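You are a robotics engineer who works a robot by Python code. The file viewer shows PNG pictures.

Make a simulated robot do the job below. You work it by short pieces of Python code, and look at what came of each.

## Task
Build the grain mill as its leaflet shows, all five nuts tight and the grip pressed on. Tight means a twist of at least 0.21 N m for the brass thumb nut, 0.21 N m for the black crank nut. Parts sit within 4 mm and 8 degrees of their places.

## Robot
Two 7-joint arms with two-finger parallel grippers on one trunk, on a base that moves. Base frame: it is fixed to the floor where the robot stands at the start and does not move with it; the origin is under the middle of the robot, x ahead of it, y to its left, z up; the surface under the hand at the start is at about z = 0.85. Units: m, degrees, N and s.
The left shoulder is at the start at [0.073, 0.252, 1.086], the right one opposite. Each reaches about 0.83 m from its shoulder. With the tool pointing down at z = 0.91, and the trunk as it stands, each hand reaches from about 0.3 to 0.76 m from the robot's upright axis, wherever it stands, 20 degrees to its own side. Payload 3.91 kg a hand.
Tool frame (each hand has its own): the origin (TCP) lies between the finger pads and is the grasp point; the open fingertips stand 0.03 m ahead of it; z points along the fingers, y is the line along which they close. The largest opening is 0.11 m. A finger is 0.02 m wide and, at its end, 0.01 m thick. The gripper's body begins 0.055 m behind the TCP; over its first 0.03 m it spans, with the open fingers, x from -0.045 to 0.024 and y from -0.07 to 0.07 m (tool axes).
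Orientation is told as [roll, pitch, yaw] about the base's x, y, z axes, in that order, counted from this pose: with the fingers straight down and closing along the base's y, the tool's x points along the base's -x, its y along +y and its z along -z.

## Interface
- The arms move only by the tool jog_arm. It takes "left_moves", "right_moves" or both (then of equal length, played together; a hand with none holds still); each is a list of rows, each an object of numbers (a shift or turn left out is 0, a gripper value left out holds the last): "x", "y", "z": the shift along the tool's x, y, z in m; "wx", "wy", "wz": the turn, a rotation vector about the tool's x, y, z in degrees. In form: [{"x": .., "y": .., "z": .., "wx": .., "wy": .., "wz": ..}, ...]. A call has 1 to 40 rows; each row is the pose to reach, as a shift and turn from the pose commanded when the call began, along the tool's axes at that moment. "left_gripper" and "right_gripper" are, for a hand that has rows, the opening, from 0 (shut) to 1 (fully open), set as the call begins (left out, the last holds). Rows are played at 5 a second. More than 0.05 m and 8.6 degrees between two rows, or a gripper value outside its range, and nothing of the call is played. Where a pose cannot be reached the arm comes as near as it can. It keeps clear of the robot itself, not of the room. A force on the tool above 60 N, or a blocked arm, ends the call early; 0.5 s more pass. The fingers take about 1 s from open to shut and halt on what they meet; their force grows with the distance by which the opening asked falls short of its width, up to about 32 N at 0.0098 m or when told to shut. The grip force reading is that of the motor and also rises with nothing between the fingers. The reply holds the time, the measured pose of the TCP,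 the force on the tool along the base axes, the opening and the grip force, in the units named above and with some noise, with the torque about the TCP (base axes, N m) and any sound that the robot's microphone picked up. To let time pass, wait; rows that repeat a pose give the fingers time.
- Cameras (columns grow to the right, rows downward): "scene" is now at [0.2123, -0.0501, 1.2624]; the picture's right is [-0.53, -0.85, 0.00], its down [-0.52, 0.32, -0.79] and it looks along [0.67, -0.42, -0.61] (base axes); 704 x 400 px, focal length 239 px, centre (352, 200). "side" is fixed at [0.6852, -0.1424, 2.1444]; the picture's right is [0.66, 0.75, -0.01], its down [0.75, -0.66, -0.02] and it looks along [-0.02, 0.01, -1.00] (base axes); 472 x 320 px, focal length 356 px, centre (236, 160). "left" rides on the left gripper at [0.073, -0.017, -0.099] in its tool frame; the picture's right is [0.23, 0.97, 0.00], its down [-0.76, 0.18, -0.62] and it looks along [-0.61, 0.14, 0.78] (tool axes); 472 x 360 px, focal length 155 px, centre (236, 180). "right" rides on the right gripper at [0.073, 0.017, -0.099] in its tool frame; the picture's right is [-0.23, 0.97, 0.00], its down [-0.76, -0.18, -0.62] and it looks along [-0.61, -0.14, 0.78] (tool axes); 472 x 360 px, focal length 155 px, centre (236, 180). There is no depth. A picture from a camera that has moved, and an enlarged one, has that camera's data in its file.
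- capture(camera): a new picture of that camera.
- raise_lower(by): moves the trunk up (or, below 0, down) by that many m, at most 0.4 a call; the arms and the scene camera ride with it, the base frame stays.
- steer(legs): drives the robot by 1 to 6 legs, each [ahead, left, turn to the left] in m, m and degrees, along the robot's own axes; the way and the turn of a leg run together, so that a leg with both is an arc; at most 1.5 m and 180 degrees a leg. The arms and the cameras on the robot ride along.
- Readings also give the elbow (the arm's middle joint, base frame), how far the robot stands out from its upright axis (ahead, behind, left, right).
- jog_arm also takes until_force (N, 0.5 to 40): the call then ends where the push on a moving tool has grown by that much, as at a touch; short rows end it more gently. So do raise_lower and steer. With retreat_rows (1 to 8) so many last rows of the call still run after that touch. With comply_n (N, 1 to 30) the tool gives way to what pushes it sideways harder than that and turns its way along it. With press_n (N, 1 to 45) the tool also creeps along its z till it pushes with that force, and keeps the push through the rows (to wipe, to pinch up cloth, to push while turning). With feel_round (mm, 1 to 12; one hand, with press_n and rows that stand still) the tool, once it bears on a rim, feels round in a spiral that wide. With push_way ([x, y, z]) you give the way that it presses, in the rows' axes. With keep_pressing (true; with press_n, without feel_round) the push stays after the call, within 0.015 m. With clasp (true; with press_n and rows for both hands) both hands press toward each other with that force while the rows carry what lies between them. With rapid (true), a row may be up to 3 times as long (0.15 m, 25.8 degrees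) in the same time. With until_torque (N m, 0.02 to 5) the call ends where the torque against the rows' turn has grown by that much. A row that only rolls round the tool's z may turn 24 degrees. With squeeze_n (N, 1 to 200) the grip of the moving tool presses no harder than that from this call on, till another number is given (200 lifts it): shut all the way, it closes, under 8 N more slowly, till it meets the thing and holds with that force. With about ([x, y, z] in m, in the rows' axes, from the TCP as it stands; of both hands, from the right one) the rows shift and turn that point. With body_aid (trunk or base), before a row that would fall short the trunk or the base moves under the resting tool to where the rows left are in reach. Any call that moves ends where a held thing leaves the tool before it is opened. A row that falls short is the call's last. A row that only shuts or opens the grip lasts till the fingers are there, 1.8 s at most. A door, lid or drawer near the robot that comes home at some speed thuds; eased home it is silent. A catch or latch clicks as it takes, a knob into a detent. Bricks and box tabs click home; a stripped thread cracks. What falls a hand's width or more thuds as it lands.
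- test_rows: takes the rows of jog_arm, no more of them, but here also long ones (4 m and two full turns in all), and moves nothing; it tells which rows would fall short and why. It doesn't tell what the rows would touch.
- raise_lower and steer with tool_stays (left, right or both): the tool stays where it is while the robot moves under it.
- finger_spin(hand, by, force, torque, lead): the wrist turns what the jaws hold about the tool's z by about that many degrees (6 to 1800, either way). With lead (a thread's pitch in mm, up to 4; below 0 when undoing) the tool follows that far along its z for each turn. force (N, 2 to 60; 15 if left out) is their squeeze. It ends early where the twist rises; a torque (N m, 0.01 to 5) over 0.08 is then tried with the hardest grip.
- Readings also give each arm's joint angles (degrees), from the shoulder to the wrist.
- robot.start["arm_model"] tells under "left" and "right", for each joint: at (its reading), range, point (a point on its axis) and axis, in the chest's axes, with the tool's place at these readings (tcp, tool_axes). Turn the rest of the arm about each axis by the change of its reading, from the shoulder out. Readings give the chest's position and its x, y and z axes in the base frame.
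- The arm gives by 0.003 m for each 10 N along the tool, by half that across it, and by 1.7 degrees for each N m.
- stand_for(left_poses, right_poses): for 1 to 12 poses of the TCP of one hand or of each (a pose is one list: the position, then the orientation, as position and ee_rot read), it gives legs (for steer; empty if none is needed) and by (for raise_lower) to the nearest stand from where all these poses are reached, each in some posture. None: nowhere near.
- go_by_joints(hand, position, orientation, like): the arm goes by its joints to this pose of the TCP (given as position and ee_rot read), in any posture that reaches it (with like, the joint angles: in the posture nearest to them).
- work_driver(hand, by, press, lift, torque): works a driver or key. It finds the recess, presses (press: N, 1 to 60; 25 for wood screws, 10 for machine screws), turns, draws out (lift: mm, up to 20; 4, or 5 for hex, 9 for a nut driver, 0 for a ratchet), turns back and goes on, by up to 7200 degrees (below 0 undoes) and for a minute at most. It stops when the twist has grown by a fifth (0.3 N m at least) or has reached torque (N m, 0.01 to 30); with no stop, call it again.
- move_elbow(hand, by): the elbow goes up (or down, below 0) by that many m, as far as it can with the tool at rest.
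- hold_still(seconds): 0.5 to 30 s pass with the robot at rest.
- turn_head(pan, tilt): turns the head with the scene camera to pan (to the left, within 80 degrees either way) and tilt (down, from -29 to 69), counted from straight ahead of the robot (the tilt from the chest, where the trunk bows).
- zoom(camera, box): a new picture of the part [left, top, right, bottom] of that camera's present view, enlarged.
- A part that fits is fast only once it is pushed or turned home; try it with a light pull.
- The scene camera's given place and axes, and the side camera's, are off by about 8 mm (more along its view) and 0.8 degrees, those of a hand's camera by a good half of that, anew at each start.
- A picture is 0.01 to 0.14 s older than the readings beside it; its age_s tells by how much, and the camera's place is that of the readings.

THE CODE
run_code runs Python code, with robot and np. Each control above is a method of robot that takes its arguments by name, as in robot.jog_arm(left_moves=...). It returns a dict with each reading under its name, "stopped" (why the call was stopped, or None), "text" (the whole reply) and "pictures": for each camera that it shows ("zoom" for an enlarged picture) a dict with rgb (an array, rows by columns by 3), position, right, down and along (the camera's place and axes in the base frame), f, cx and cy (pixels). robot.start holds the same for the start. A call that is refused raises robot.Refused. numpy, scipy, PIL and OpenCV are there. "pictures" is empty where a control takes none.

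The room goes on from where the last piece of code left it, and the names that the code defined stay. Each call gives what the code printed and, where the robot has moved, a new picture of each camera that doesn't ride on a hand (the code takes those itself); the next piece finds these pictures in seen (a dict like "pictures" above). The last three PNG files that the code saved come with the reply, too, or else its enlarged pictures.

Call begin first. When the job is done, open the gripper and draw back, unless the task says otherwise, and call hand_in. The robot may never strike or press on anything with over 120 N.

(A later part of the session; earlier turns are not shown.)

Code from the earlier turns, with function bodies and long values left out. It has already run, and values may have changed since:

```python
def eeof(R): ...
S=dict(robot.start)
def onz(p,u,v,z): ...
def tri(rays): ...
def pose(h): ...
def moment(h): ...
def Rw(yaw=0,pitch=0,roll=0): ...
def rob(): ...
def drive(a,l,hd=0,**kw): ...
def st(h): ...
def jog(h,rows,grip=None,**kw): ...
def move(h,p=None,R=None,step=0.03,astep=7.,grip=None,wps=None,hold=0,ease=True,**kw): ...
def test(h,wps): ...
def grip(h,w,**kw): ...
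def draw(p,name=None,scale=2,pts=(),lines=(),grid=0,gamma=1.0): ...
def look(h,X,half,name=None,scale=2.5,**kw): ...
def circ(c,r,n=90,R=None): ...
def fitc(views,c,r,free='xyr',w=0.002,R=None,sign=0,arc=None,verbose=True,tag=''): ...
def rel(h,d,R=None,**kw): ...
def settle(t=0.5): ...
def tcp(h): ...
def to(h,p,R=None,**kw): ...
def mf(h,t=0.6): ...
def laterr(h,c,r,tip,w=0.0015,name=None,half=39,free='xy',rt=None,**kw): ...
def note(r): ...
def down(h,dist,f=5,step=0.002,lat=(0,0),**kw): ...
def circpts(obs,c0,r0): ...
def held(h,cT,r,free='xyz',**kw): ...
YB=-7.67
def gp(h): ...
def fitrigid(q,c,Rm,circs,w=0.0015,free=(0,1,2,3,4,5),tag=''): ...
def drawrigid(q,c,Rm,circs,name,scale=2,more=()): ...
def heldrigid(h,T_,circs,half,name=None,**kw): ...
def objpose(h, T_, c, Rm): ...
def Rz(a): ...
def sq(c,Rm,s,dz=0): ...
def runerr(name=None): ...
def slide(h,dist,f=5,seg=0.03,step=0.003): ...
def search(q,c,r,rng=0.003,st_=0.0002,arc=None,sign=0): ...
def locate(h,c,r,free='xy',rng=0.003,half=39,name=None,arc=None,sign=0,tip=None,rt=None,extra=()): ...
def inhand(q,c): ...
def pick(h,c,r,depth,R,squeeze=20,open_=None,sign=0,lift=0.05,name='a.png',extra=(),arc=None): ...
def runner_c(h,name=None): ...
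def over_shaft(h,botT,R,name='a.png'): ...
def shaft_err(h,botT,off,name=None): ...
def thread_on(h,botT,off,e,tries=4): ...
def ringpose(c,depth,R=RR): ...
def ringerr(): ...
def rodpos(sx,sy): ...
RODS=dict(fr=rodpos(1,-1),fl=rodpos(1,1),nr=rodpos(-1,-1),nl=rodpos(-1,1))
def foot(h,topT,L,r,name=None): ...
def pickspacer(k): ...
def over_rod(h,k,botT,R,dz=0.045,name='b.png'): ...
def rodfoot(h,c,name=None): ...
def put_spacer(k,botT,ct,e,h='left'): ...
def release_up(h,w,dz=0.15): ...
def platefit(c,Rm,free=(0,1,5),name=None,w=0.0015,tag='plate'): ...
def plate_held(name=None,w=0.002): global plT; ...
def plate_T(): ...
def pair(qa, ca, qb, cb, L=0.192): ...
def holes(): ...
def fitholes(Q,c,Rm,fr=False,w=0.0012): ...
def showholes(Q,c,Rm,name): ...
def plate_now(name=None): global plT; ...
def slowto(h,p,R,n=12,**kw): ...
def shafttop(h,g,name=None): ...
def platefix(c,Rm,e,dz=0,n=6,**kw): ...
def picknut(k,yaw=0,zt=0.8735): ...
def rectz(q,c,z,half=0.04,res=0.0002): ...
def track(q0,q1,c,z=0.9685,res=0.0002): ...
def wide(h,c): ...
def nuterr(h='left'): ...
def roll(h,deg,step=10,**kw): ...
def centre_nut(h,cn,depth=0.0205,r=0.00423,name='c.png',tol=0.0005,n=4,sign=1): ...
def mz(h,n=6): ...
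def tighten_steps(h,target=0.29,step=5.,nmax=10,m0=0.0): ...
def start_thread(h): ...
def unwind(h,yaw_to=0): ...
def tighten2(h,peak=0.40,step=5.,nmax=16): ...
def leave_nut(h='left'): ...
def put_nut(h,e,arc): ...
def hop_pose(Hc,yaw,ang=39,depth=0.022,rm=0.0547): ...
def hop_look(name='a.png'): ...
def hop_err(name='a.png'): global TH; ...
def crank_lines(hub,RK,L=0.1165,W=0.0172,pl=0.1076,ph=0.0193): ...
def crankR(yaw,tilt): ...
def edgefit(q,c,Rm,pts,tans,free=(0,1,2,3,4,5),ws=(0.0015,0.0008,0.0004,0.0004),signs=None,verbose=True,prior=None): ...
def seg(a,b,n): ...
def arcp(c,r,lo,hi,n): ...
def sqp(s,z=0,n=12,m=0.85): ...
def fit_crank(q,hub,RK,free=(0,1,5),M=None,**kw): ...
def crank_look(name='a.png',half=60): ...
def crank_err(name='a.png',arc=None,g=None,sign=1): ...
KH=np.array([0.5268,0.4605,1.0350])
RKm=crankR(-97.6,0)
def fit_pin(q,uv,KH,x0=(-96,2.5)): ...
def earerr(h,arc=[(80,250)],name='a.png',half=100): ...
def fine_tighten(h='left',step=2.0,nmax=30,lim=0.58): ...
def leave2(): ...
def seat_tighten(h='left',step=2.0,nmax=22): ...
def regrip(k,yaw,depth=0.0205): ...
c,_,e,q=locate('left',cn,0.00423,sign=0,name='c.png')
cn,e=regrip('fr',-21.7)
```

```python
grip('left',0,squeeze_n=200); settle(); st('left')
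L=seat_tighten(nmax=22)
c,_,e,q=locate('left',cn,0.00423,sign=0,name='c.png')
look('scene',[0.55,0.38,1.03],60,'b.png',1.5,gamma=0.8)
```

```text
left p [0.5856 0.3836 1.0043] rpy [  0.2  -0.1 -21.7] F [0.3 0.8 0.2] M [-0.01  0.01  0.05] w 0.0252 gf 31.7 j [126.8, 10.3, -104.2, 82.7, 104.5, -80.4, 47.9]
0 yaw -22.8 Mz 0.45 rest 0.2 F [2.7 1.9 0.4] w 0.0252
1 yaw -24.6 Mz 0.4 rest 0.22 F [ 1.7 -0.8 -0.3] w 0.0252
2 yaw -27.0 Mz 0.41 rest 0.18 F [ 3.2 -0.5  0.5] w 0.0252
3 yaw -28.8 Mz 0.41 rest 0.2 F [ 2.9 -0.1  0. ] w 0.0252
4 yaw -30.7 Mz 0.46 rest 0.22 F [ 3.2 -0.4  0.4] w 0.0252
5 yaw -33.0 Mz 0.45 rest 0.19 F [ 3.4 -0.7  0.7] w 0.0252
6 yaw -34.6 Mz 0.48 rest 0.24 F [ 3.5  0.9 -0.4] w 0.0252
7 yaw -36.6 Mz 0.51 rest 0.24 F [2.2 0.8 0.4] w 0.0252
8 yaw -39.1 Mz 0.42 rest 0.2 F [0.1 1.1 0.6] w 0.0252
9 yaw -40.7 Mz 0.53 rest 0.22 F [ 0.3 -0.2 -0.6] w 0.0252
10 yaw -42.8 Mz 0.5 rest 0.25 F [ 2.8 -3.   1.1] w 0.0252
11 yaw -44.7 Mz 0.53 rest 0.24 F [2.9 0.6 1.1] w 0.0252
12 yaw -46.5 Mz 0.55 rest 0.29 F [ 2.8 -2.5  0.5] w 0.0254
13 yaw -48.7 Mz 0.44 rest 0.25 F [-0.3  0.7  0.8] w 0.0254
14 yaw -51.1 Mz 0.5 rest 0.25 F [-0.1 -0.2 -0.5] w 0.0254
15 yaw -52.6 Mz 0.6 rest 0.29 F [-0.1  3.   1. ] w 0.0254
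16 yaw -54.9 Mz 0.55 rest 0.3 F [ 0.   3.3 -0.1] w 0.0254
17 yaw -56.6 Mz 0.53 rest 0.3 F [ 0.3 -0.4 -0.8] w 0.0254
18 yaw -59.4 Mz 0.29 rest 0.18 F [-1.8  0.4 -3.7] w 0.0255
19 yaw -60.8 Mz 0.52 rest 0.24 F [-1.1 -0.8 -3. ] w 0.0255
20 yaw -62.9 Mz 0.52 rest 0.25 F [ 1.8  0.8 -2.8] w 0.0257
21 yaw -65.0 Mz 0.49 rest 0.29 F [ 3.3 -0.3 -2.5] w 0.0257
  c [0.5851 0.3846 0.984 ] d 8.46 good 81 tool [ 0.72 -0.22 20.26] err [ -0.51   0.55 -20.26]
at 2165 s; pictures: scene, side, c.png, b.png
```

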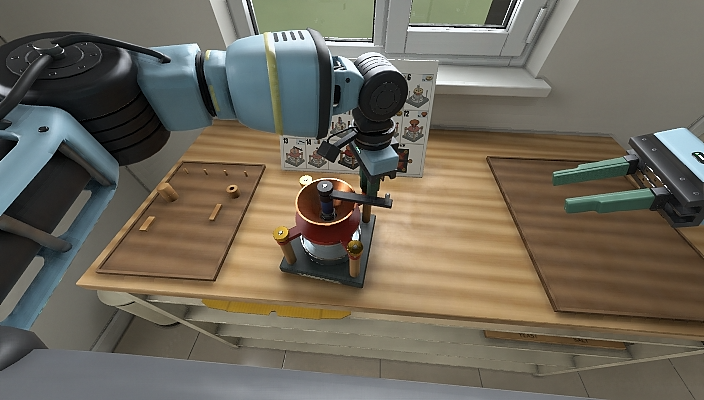

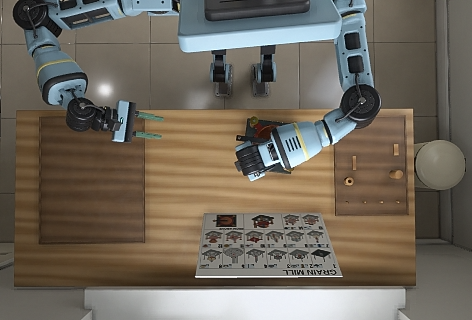

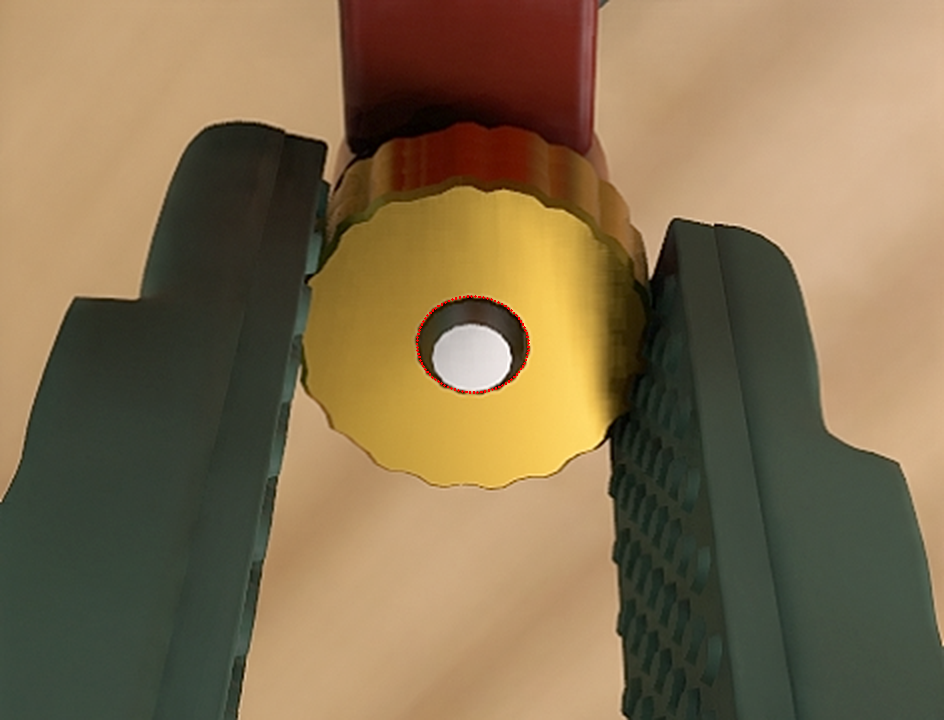

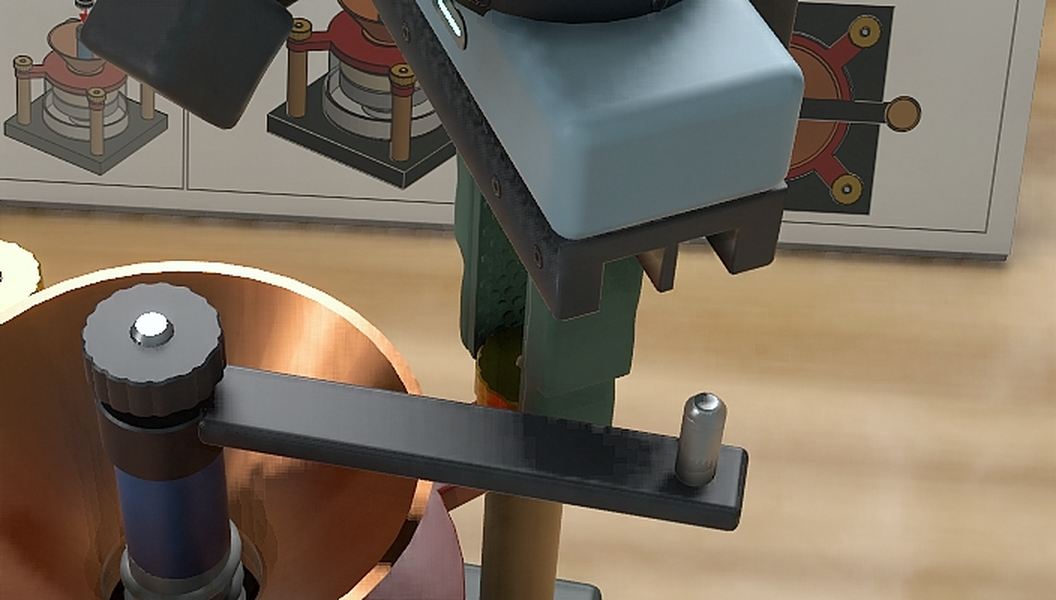

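```python
grip('left',0.033); settle()
jog('left',[dict(wz=-2),dict(wz=-4)]); settle()
cn,e=centre_nut('left',cn,depth=0.0200,tol=0.0007,sign=0,n=3)
grip('left',0,squeeze_n=200); settle(); st('left')
L=seat_tighten(nmax=10)
c,_,e,q=locate('left',cn,0.00423,sign=0,name='c.png')
```

```text
c [0.5852 0.3849 0.984 ] d 8.46 good 77 tool [ 0.19  0.67 21.11] err [  0.5    0.47 -21.12]
left p [0.5853 0.3844 1.0044] rpy [  0.1   0.  -61.7] F [2.8 1.9 0. ] M [-0.03 -0.03  0.03] w 0.0254 gf 31.5 j [123.5, 10.8, -101.1, 82.4, 101.5, -82.5, 8.2]
0 yaw -62.8 Mz 0.57 rest 0.25 F [-0.2 -0.5  0.3] w 0.0254
1 yaw -65.0 Mz 0.59 rest 0.3 F [-0.5  0.4  2.1] w 0.0254
2 yaw -66.7 Mz 0.54 rest 0.28 F [ 3.  -0.1  0.7] w 0.0255
3 yaw -68.7 Mz 0.54 rest 0.29 F [-0.6  2.5  0.2] w 0.0255
4 yaw -70.9 Mz 0.54 rest 0.28 F [2.9 2.6 1.8] w 0.0254
5 yaw -73.1 Mz 0.49 rest 0.26 F [3.8 1.3 0.7] w 0.0255
6 yaw -74.9 Mz 0.46 rest 0.26 F [2.3 1.1 0.4] w 0.0258
7 yaw -77.2 Mz 0.44 rest 0.28 F [2.6 0.7 0.3] w 0.0259
8 yaw -78.9 Mz 0.45 rest 0.3 F [4.7 0.5 0.3] w 0.0259
9 yaw -80.7 Mz 0.41 rest 0.3 F [4.8 2.4 0.6] w 0.026
  c [0.5857 0.3847 0.984 ] d 8.46 good 74 tool [ 0.1  -0.2  20.76] err [ -0.08  -0.01 -20.76]
at 2187 s; pictures: scene, side, c.png
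```

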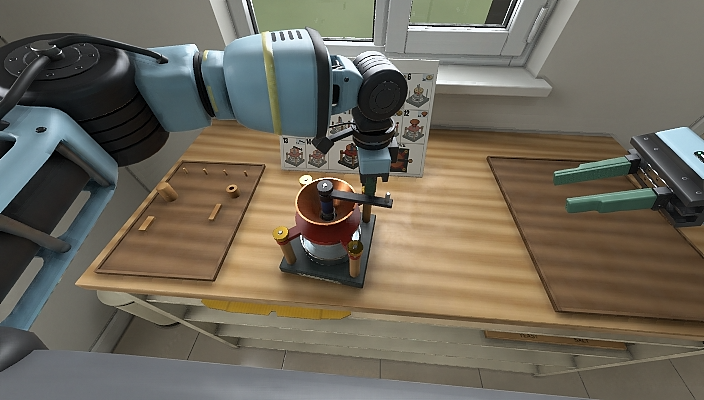

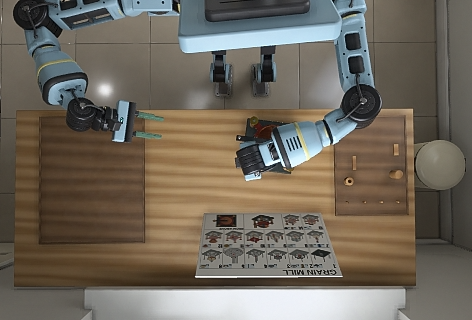

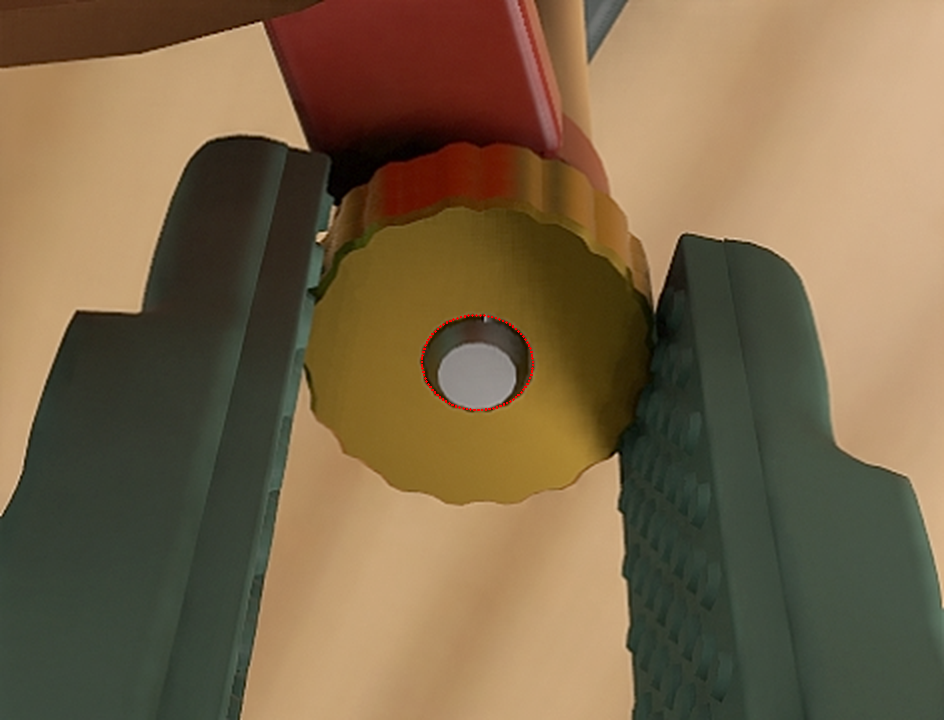

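```python
grip('left',0.034); settle()
roll('left',-52,step=10); settle()
cn,e=centre_nut('left',cn,depth=0.0190,tol=0.0006,sign=0,n=4)
grip('left',0,squeeze_n=200); settle(); st('left')
L=seat_tighten(nmax=14)
c,_,e,q=locate('left',cn,0.00423,sign=0,name='c.png')
```

```text
c [0.5855 0.3841 0.984 ] d 8.46 good 87 tool [ 0.15 -0.28 21.14] err [ -0.22  -0.17 -21.14]
  c [0.585  0.3841 0.984 ] d 8.46 good 84 tool [ 0.48 -0.39 18.51] err [ -0.58  -0.1  -18.51]
left p [0.586  0.3838 1.0019] rpy [  0.1  -0.1 -29.7] F [-0.  -0.4 -0.1] M [-0.03 -0.01  0.07] w 0.0255 gf 32.2 j [124.1, 10.5, -103.0, 82.3, 102.6, -80.8, 39.8]
0 yaw -30.5 Mz 0.63 rest 0.32 F [-1.   2.6  0.4] w 0.0255
  c [0.5855 0.3842 0.984 ] d 8.46 good 87 tool [ 0.53 -0.21 18.55] err [ -0.55   0.14 -18.55]
at 2195 s; pictures: scene, side, c.png
```

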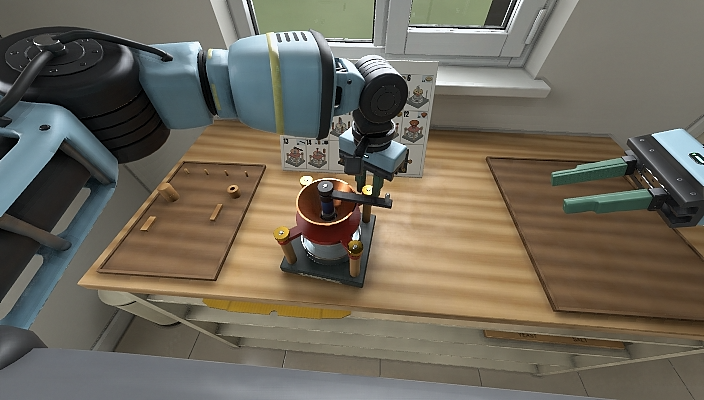

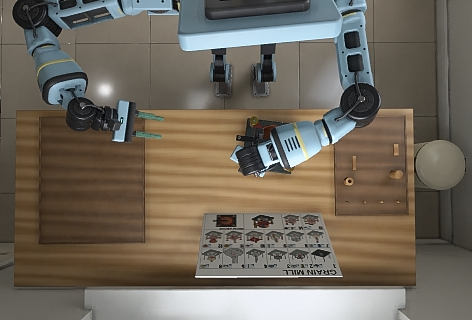

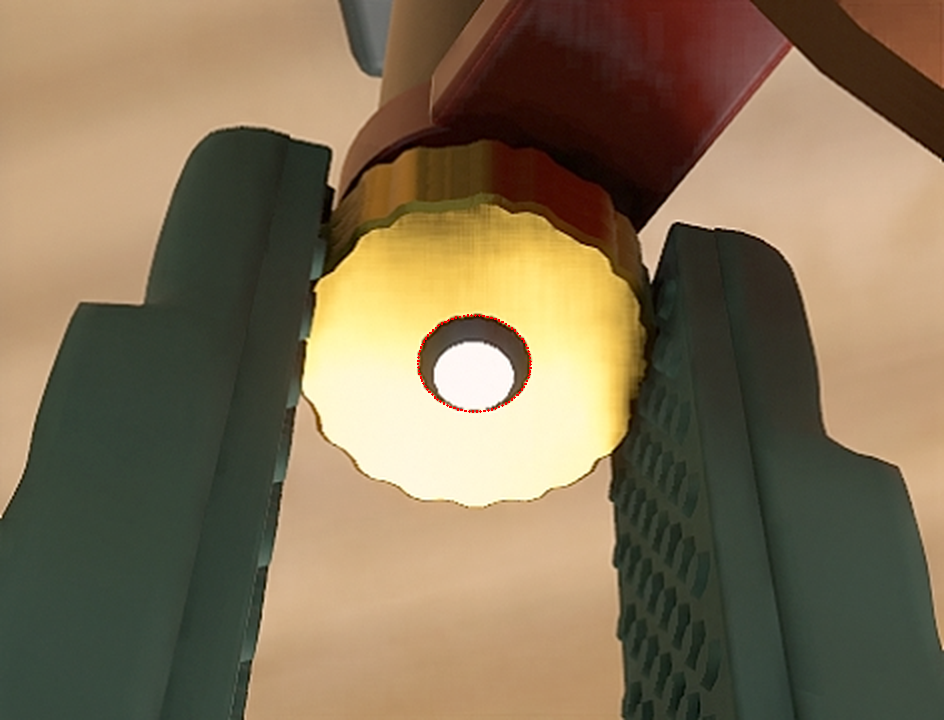

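```python
print([round(mz('left',1)[2],2) for i in range(4)])
def ease_tighten(h='left',step=0.8,nmax=40):
    w0=None; prev=0
    for i in range(nmax):
        r=jog(h,[dict(wz=step*(j+1)/3) for j in range(3)]); ma=moment(h)[2]; y=eeof(pose(h)[1])[2]; w=S[h+'_gripper_width']; m=mz(h,2)[2]
        w0=w if w0 is None else min(w0,w)
        print(i,'yaw',y.round(1),'Mz',round(ma,2),'rest',round(m,2),'w',w)
        if ma>0.63 or m>0.42 or r['stopped'] or w>w0+0.0008: break
ease_tighten()
c,_,e,q=locate('left',cn,0.00423,sign=0,name='c.png')
```

```text
[np.float64(0.2), np.float64(0.19), np.float64(0.2), np.float64(0.22)]
0 yaw -31.6 Mz 0.4 rest 0.28 w 0.0255
1 yaw -32.5 Mz 0.51 rest 0.33 w 0.0255
2 yaw -33.4 Mz 0.48 rest 0.29 w 0.0255
3 yaw -34.3 Mz 0.32 rest 0.24 w 0.0255
4 yaw -35.0 Mz 0.47 rest 0.29 w 0.0255
5 yaw -36.0 Mz 0.41 rest 0.27 w 0.0255
6 yaw -36.7 Mz 0.32 rest 0.25 w 0.0255
7 yaw -37.2 Mz 0.43 rest 0.3 w 0.0255
8 yaw -38.2 Mz 0.47 rest 0.3 w 0.0255
9 yaw -38.9 Mz 0.39 rest 0.29 w 0.0255
10 yaw -40.0 Mz 0.31 rest 0.23 w 0.0255
11 yaw -40.6 Mz 0.43 rest 0.26 w 0.0255
12 yaw -41.3 Mz 0.47 rest 0.27 w 0.0255
13 yaw -42.2 Mz 0.46 rest 0.28 w 0.0256
14 yaw -42.8 Mz 0.52 rest 0.26 w 0.0256
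15 yaw -43.9 Mz 0.46 rest 0.27 w 0.0256
16 yaw -44.5 Mz 0.48 rest 0.29 w 0.0256
17 yaw -45.4 Mz 0.45 rest 0.31 w 0.0256
18 yaw -46.1 Mz 0.54 rest 0.29 w 0.0256
19 yaw -46.9 Mz 0.4 rest 0.24 w 0.0256
20 yaw -47.8 Mz 0.49 rest 0.32 w 0.0254
21 yaw -48.7 Mz 0.4 rest 0.24 w 0.0254
22 yaw -49.3 Mz 0.42 rest 0.33 w 0.0254
23 yaw -49.9 Mz 0.45 rest 0.32 w 0.0254
24 yaw -50.8 Mz 0.51 rest 0.34 w 0.0254
25 yaw -51.6 Mz 0.47 rest 0.29 w 0.0255
26 yaw -52.7 Mz 0.38 rest 0.3 w 0.0255
27 yaw -53.5 Mz 0.44 rest 0.32 w 0.0255
28 yaw -54.1 Mz 0.48 rest 0.32 w 0.0255
29 yaw -55.0 Mz 0.44 rest 0.29 w 0.0256
30 yaw -55.9 Mz 0.39 rest 0.31 w 0.0256
31 yaw -56.3 Mz 0.4 rest 0.36 w 0.0256
32 yaw -57.4 Mz 0.46 rest 0.46 w 0.0256
  c [0.5854 0.3844 0.984 ] d 8.46 good 80 tool [ 0.32 -0.15 19.23] err [ -0.24   0.19 -19.23]
at 2257 s; pictures: scene, side, c.png
```

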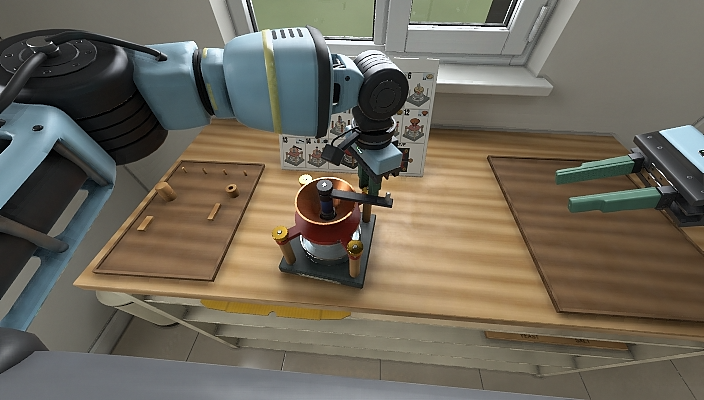

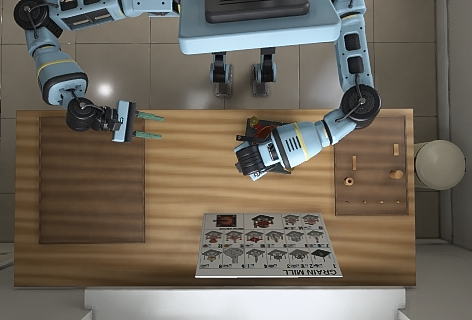

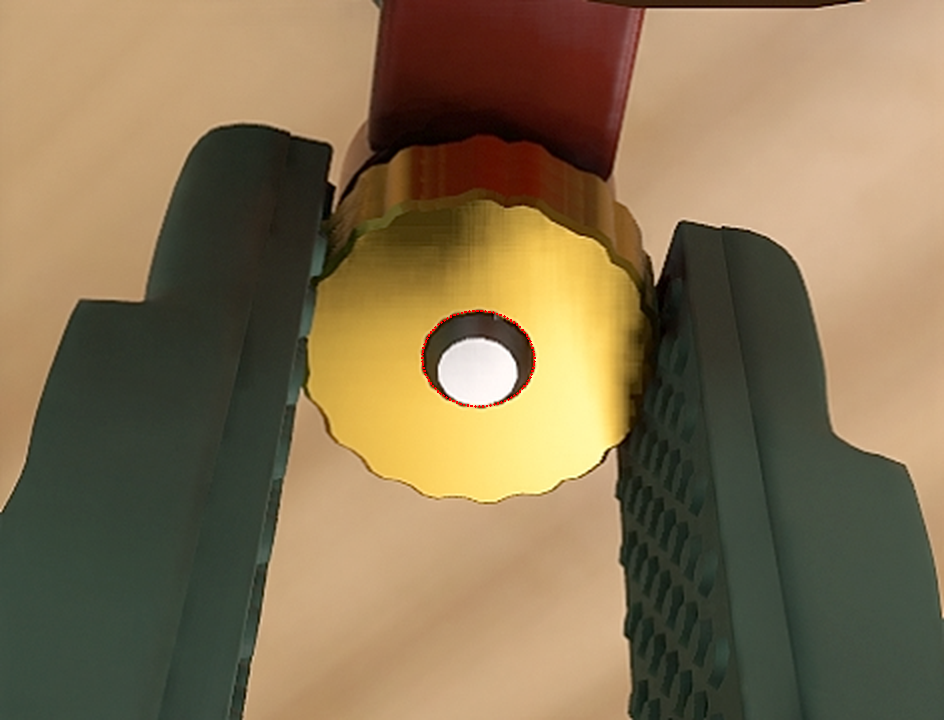

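```python
for i in range(2):
    r=jog('left',[dict(wz=0.3),dict(wz=0.6),dict(wz=0.8)]); ma=moment('left')[2]; m=mz('left',4)[2]; print(round(ma,2),round(m,2),S['left_gripper_width'])
    if m>0.5: break
leave2()
move('left',[0.58,0.60,1.14],Rw(0),astep=8)
drive(0.074,0.42); print(rob())
G=np.array([0.6292,0.9067,0.904])
move('left',[G[0],G[1],1.08],Rw(0),grip=0.05/0.11); to('left',[G[0],G[1],0.975],Rw(0),step=0.02); settle()
g1=look('left',G-[0,0,0.015],39,'a.png',2,lines=[circ(G,0.013),circ(G-[0,0,0.046],0.013)],gamma=0.8)
g2=look('scene',G-[0,0,0.02],22,'b.png',1.5,gamma=0.8)
```

```text
0.48 0.44 0.0261
0.43 0.4 0.0259
drive None [0.0689 0.4179 0.2   ]
[0.0689 0.4179 0.2   ]
at 2277 s; pictures: scene, side, a.png, b.png
```

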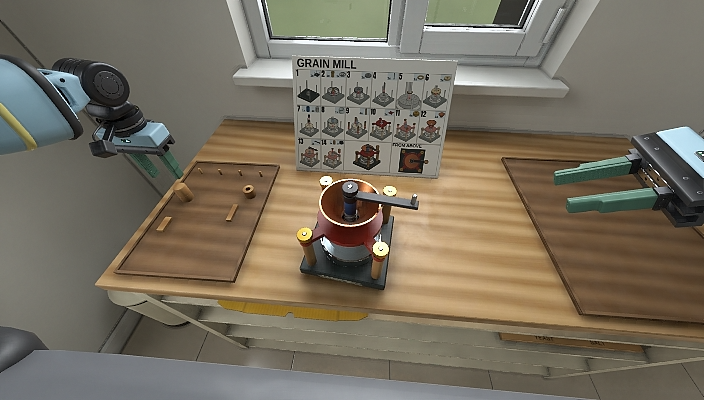

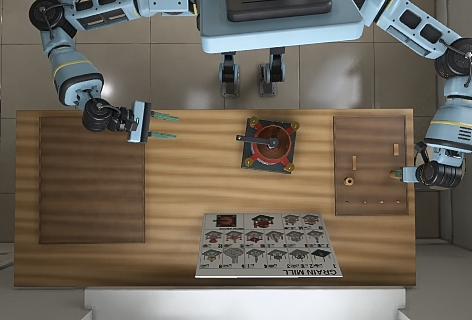

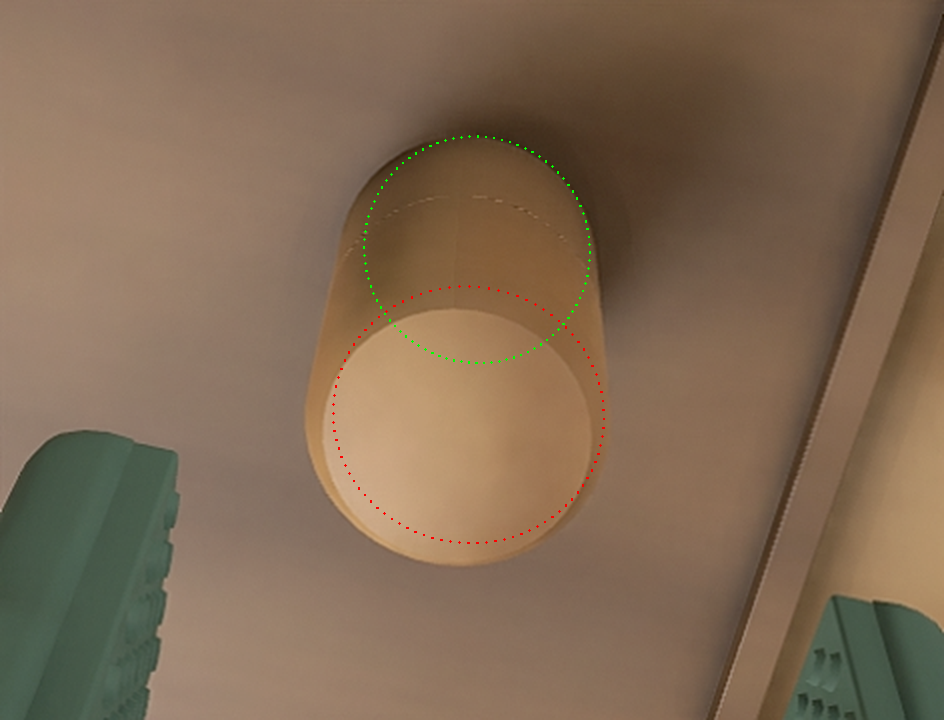

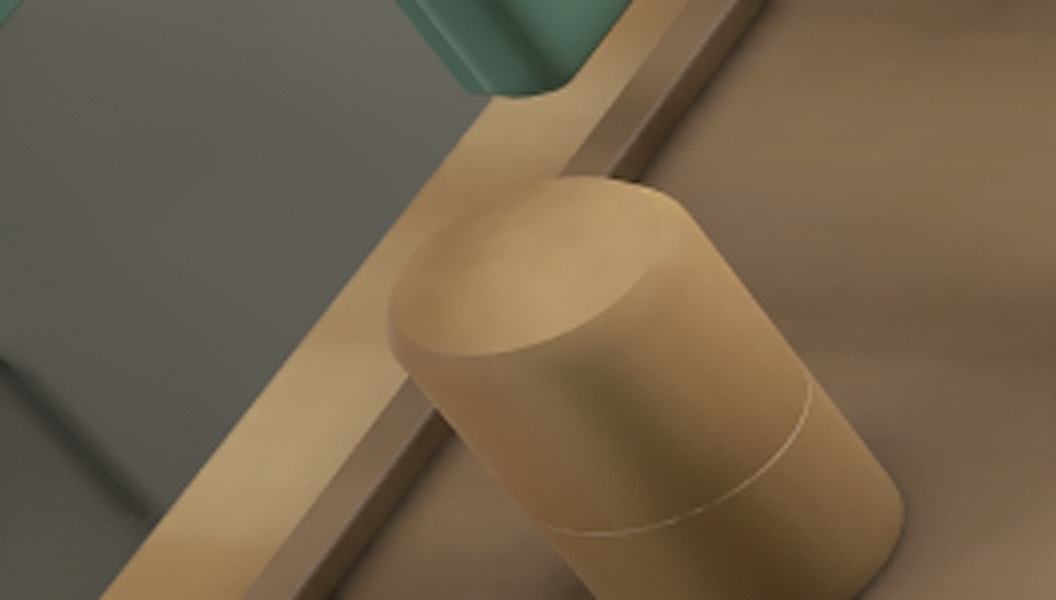

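```python
c0=onz(g1,457/2,438/2,0.908); print(c0)
a1,r1=fitc(g1,c0,0.0126,'xyr',w=0.001)
move('left',[G[0]-0.01,G[1]-0.02,0.975],Rw(-80),astep=8); settle()
g3=look('left',G-[0,0,0.015],45)
a2=search(g3,a1,r1,0.005); a2,r2=fitc(g3,a2,r1,'xyr',w=0.001)
X,_=tri([(g1['position'],(a1-g1['position'])/np.linalg.norm(a1-g1['position'])),(g3['position'],(a2-g3['position'])/np.linalg.norm(a2-g3['position']))]); print(X)
GT,rg=fitc([g1,g3],X,r1*np.linalg.norm(X-g1['position'])/np.linalg.norm(a1-g1['position']),'xyzr',w=0.0008)
ls=[circ(GT,rg),circ(np.r_[GT[:2],0.858],0.0145),circ(np.r_[GT[:2],0.879],0.0145),circ(GT-[0,0,0.004],0.0145)]
draw(g3,'a.png',2,lines=ls,gamma=0.8); draw(g1,'b.png',2,lines=ls,gamma=0.8)
```

```text
[0.6294 0.9057 0.908 ]
 c [0.6297 0.9058 0.908 ] d 25.41 n 90 in 0.92 med 0.02
 c [0.6302 0.9071 0.908 ] d 25.45 n 90 in 1.00 med 0.02
[0.631  0.9061 0.9048]
 c [0.631  0.9061 0.9048] d 25.89 n 180 in 1.00 med 0.09
at 2280 s; pictures: scene, side, a.png, b.png
```

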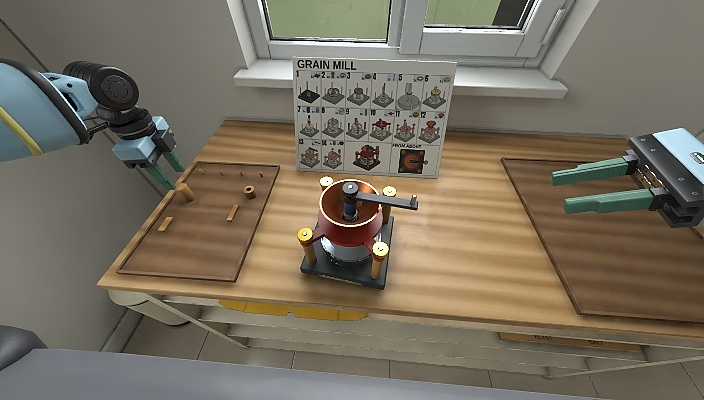

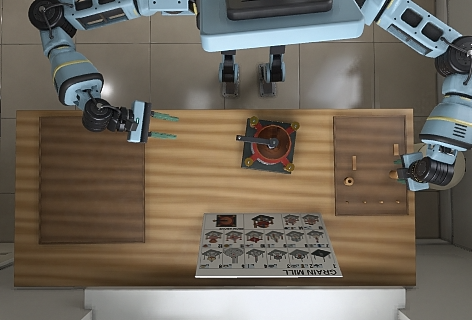

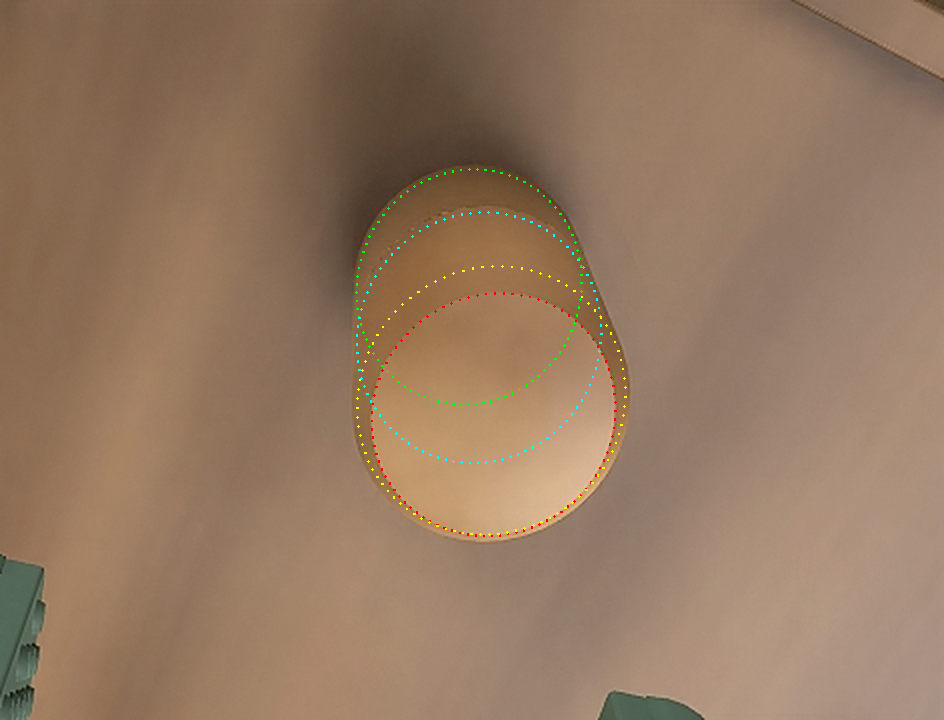

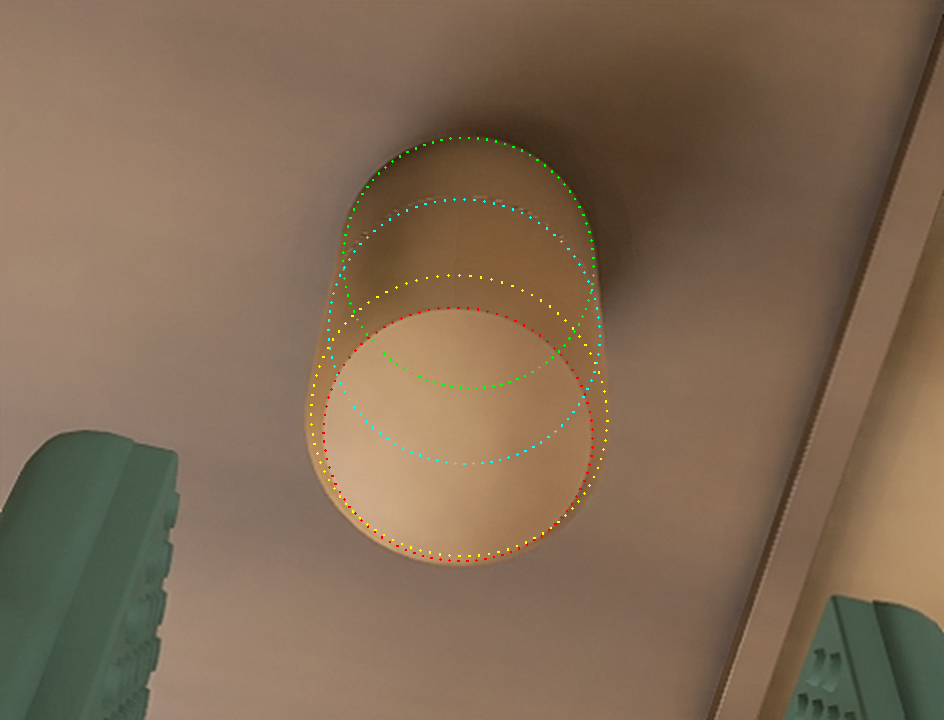

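```python
move('left',[GT[0],GT[1],0.972],Rw(0),astep=8,grip=0.044/0.11); settle()
gT=pick('left',GT,rg,0.025,Rw(0),squeeze=30,open_=0.044,sign=0,lift=0.045,name='a.png',extra=[(-0.047,0.0147),(-0.027,0.0148)])
print(gT*1000)
p,R=tcp('left'); look('scene',p+R@gT-[0,0,0.03],30,'b.png',1.5,gamma=0.8)
```

```text
c [0.6314 0.906  0.9048] d 25.89 good 87 tool [-0.41 -0.56 67.21] err [  0.57  -0.86 -67.2 ]
  c [0.6312 0.9065 0.9048] d 25.89 good 77 tool [-0.55  0.04 37.39] err [  0.57   0.1  -37.38]
   down: stopped False tcp [0.6313 0.9052 0.9067] F [-0.1  0.2  0.1] M [-0.01 -0.01  0.  ]
  c [0.631  0.9065 0.9048] d 25.89 good 86 tool [0.33 1.22 1.93] err [-0.33  1.23 -1.93]
  c [0.6313 0.9068 0.9048] d 25.89 good 82 tool [-0.97  1.24  2.34] err [ 0.98  1.24 -2.34]
  c [0.6308 0.9061 0.9048] d 25.89 good 82 tool [0.53 0.12 2.61] err [-0.53  0.12 -2.61]
left p [0.6316 0.9066 0.9078] rpy [ 0.1  0.  -0.1] F [ 1.1  0.4 -0.3] M [0.02 0.01 0.03] w 0.0284 gf 32.1 j [116.0, 55.7, -110.6, 67.8, 98.6, -74.2, 10.3]
  c [0.6309 0.9058 0.9048] d 25.89 good 82 tool [ 0.44 -0.14  2.56] err [-0.44 -0.14 -2.56]
  c [0.6329 0.9069 0.9505] d 25.89 good 84 tool [ 0.43 -0.15  2.56] err [-0.43 -0.15 -2.56]
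left p [0.6326 0.907  0.9524] rpy [ 0.1  0.  -0.1] F [ 0.6 -0.2  0.1] M [ 0.02 -0.01  0.02] w 0.0284 gf 31.9 j [120.0, 56.7, -108.5, 68.7, 98.2, -79.9, 10.4]
[ 0.4347 -0.1524  2.5563]
at 2294 s; pictures: scene, side, a.png, b.png
```

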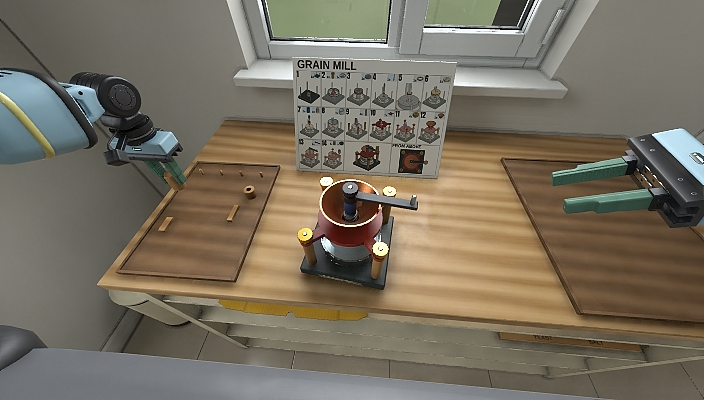

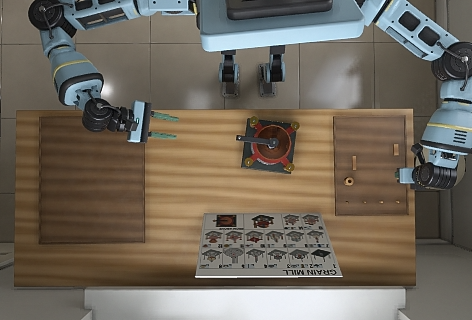

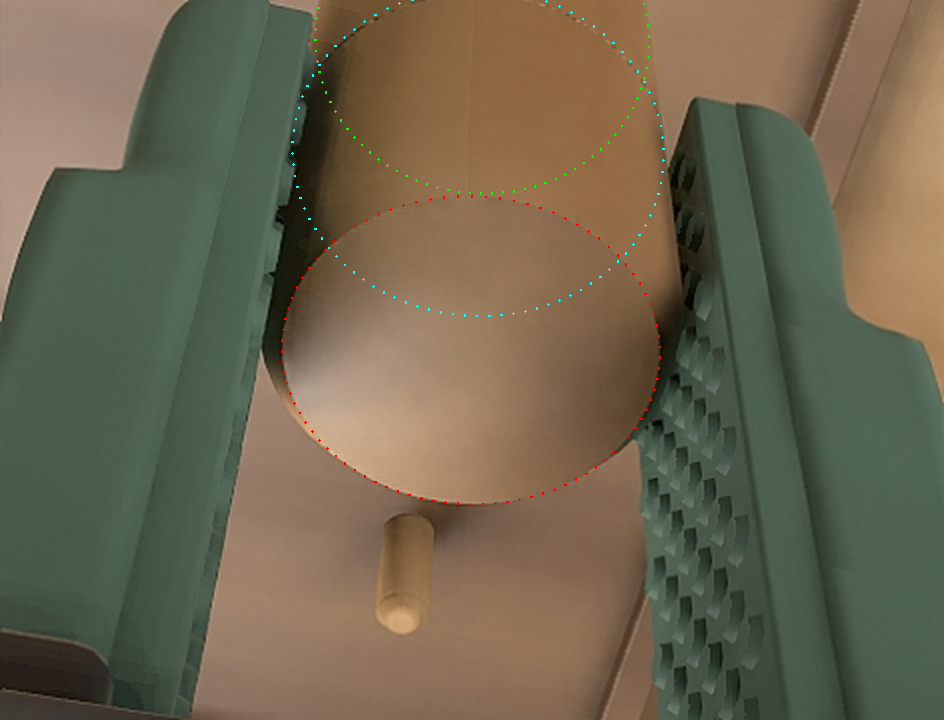

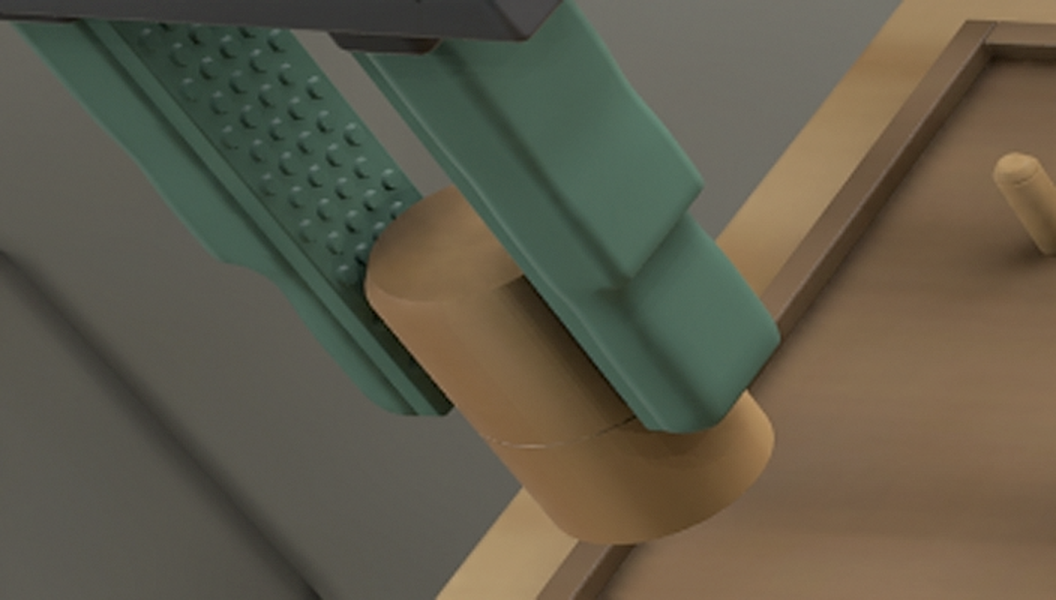

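```python
gbT=gT+[0,0,0.047]
p,_=pose('left'); move('left',[0.58,0.78,1.16],Rw(0))
p,R=tcp('left'); q=look('left',p+R@(gT+[0,0,0.025]),50,'a.png',2,lines=[circ(p+R@gT,rg),circ(p+R@gbT,0.0147),circ(p+R@(gT+[0,0,0.027]),0.0148)],gamma=0.8)
drive(0.074,0.345); print(rob())
PIN=KH+RKm@np.array([0.1076,0,0.0193]); print(PIN)
print(test('left',[(PIN+[0,0,0.11],Rw(YB)),(PIN+[0,0,0.03],Rw(YB))]))
RS=Rw(-97.6,90,0); ps=KH+RKm[:,0]*0.125+[0,0,-0.018]
print(ps,test('right',[(ps-RS[:,2]*0.10+[0,0,0.03],RS),(ps-RS[:,2]*0.05-[0,0,0.008],RS),(ps-[0,0,0.008],RS),(ps,RS)]))
st('right')
```

```text
drive None [0.0775 0.3458 0.1   ]
[0.0775 0.3458 0.1   ]
[0.5126 0.3538 1.0543]
every row is in reach
[0.5103 0.3366 1.017 ] every row is in reach
right p [0.491  0.069  1.1184] rpy [  0.2  62.5 -97.1] F [ 0.2  0.2 -0.1] M [-0.01  0.01  0.01] w 0.0404 gf 0.1 j [93.5, 83.5, -62.1, 116.3, -36.7, 60.4, -61.2]
at 2299 s; pictures: scene, side, a.png
```

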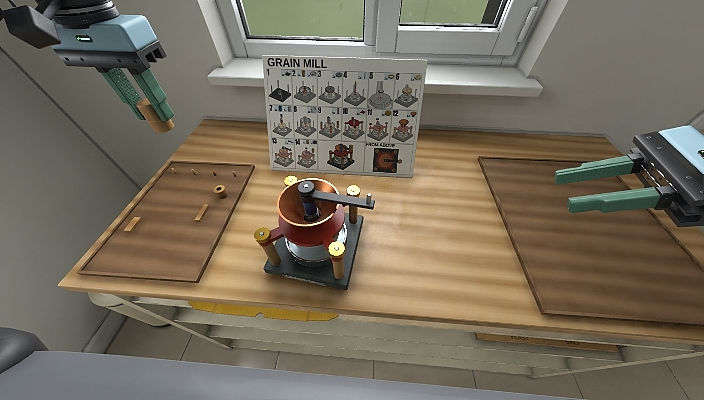

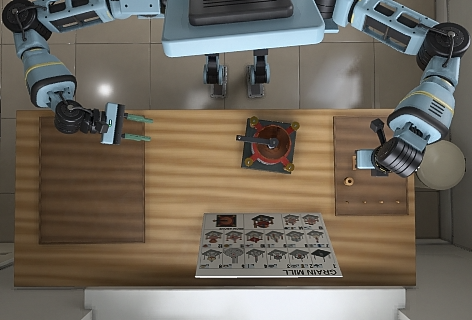

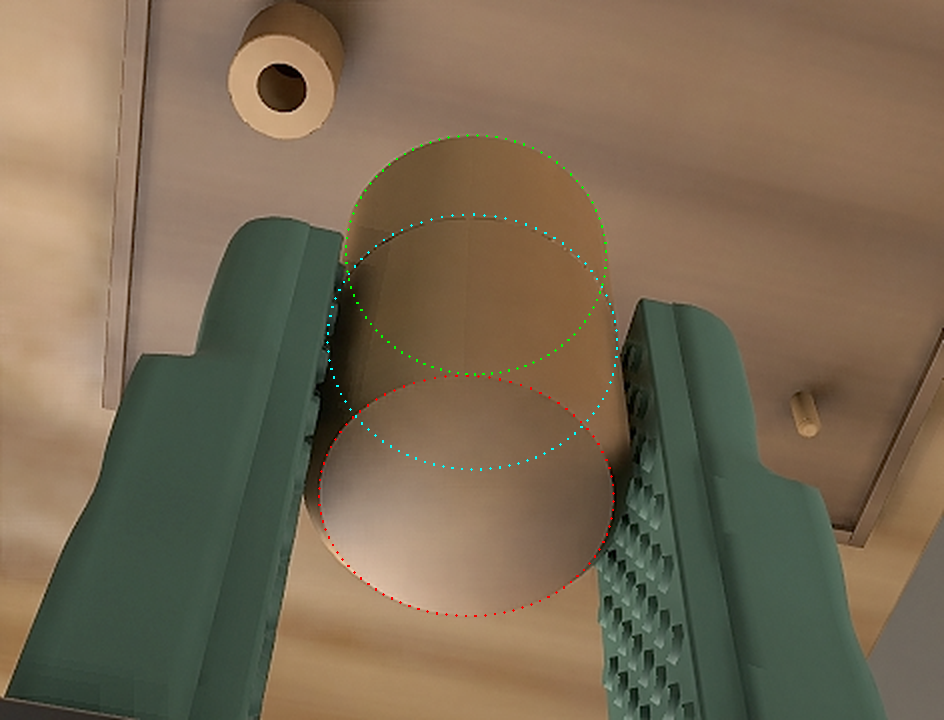

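```python
RS=Rw(-97.6,88,0)
move('right',ps-RS[:,2]*0.10+[0,0,0.0],RS,astep=6,grip=0.0); settle(); st('right'); print(S['right_elbow'])
to('right',ps-RS[:,2]*0.045-[0,0,0.007],RS,step=0.012); settle(); st('right'); print(tcp('right')[0])
qa=look('right',KH+RKm[:,0]*0.09,60,'a.png',2,lines=crank_lines(KH,RKm)+[[KH+RKm@np.array([0.1165,s*0.0086,-0.008]) for s in (1,-1)]],gamma=0.8)
look('scene',KH+RKm[:,0]*0.12,50,'b.png',1.5,gamma=0.8)
```

```text
right p [0.4964 0.2384 1.0203] rpy [ -1.8  87.8 -99.4] F [-0.6 -0.8 -0.3] M [-0.02 -0.03  0.02] w 0.0 gf 11.4 j [68.9, 60.8, -64.0, 120.4, -25.7, 27.2, -89.8]
[0.0811, -0.319, 1.0476]
right p [0.5055 0.2899 1.0124] rpy [ -1.4  87.8 -99. ] F [ 0.4 -0.  -0.7] M [-0.01  0.01  0.01] w 0.0 gf 11.0 j [73.4, 52.7, -69.9, 118.3, -31.5, 21.0, -85.4]
[0.5051 0.2897 1.0127]
at 2303 s; pictures: scene, side, a.png, b.png
```

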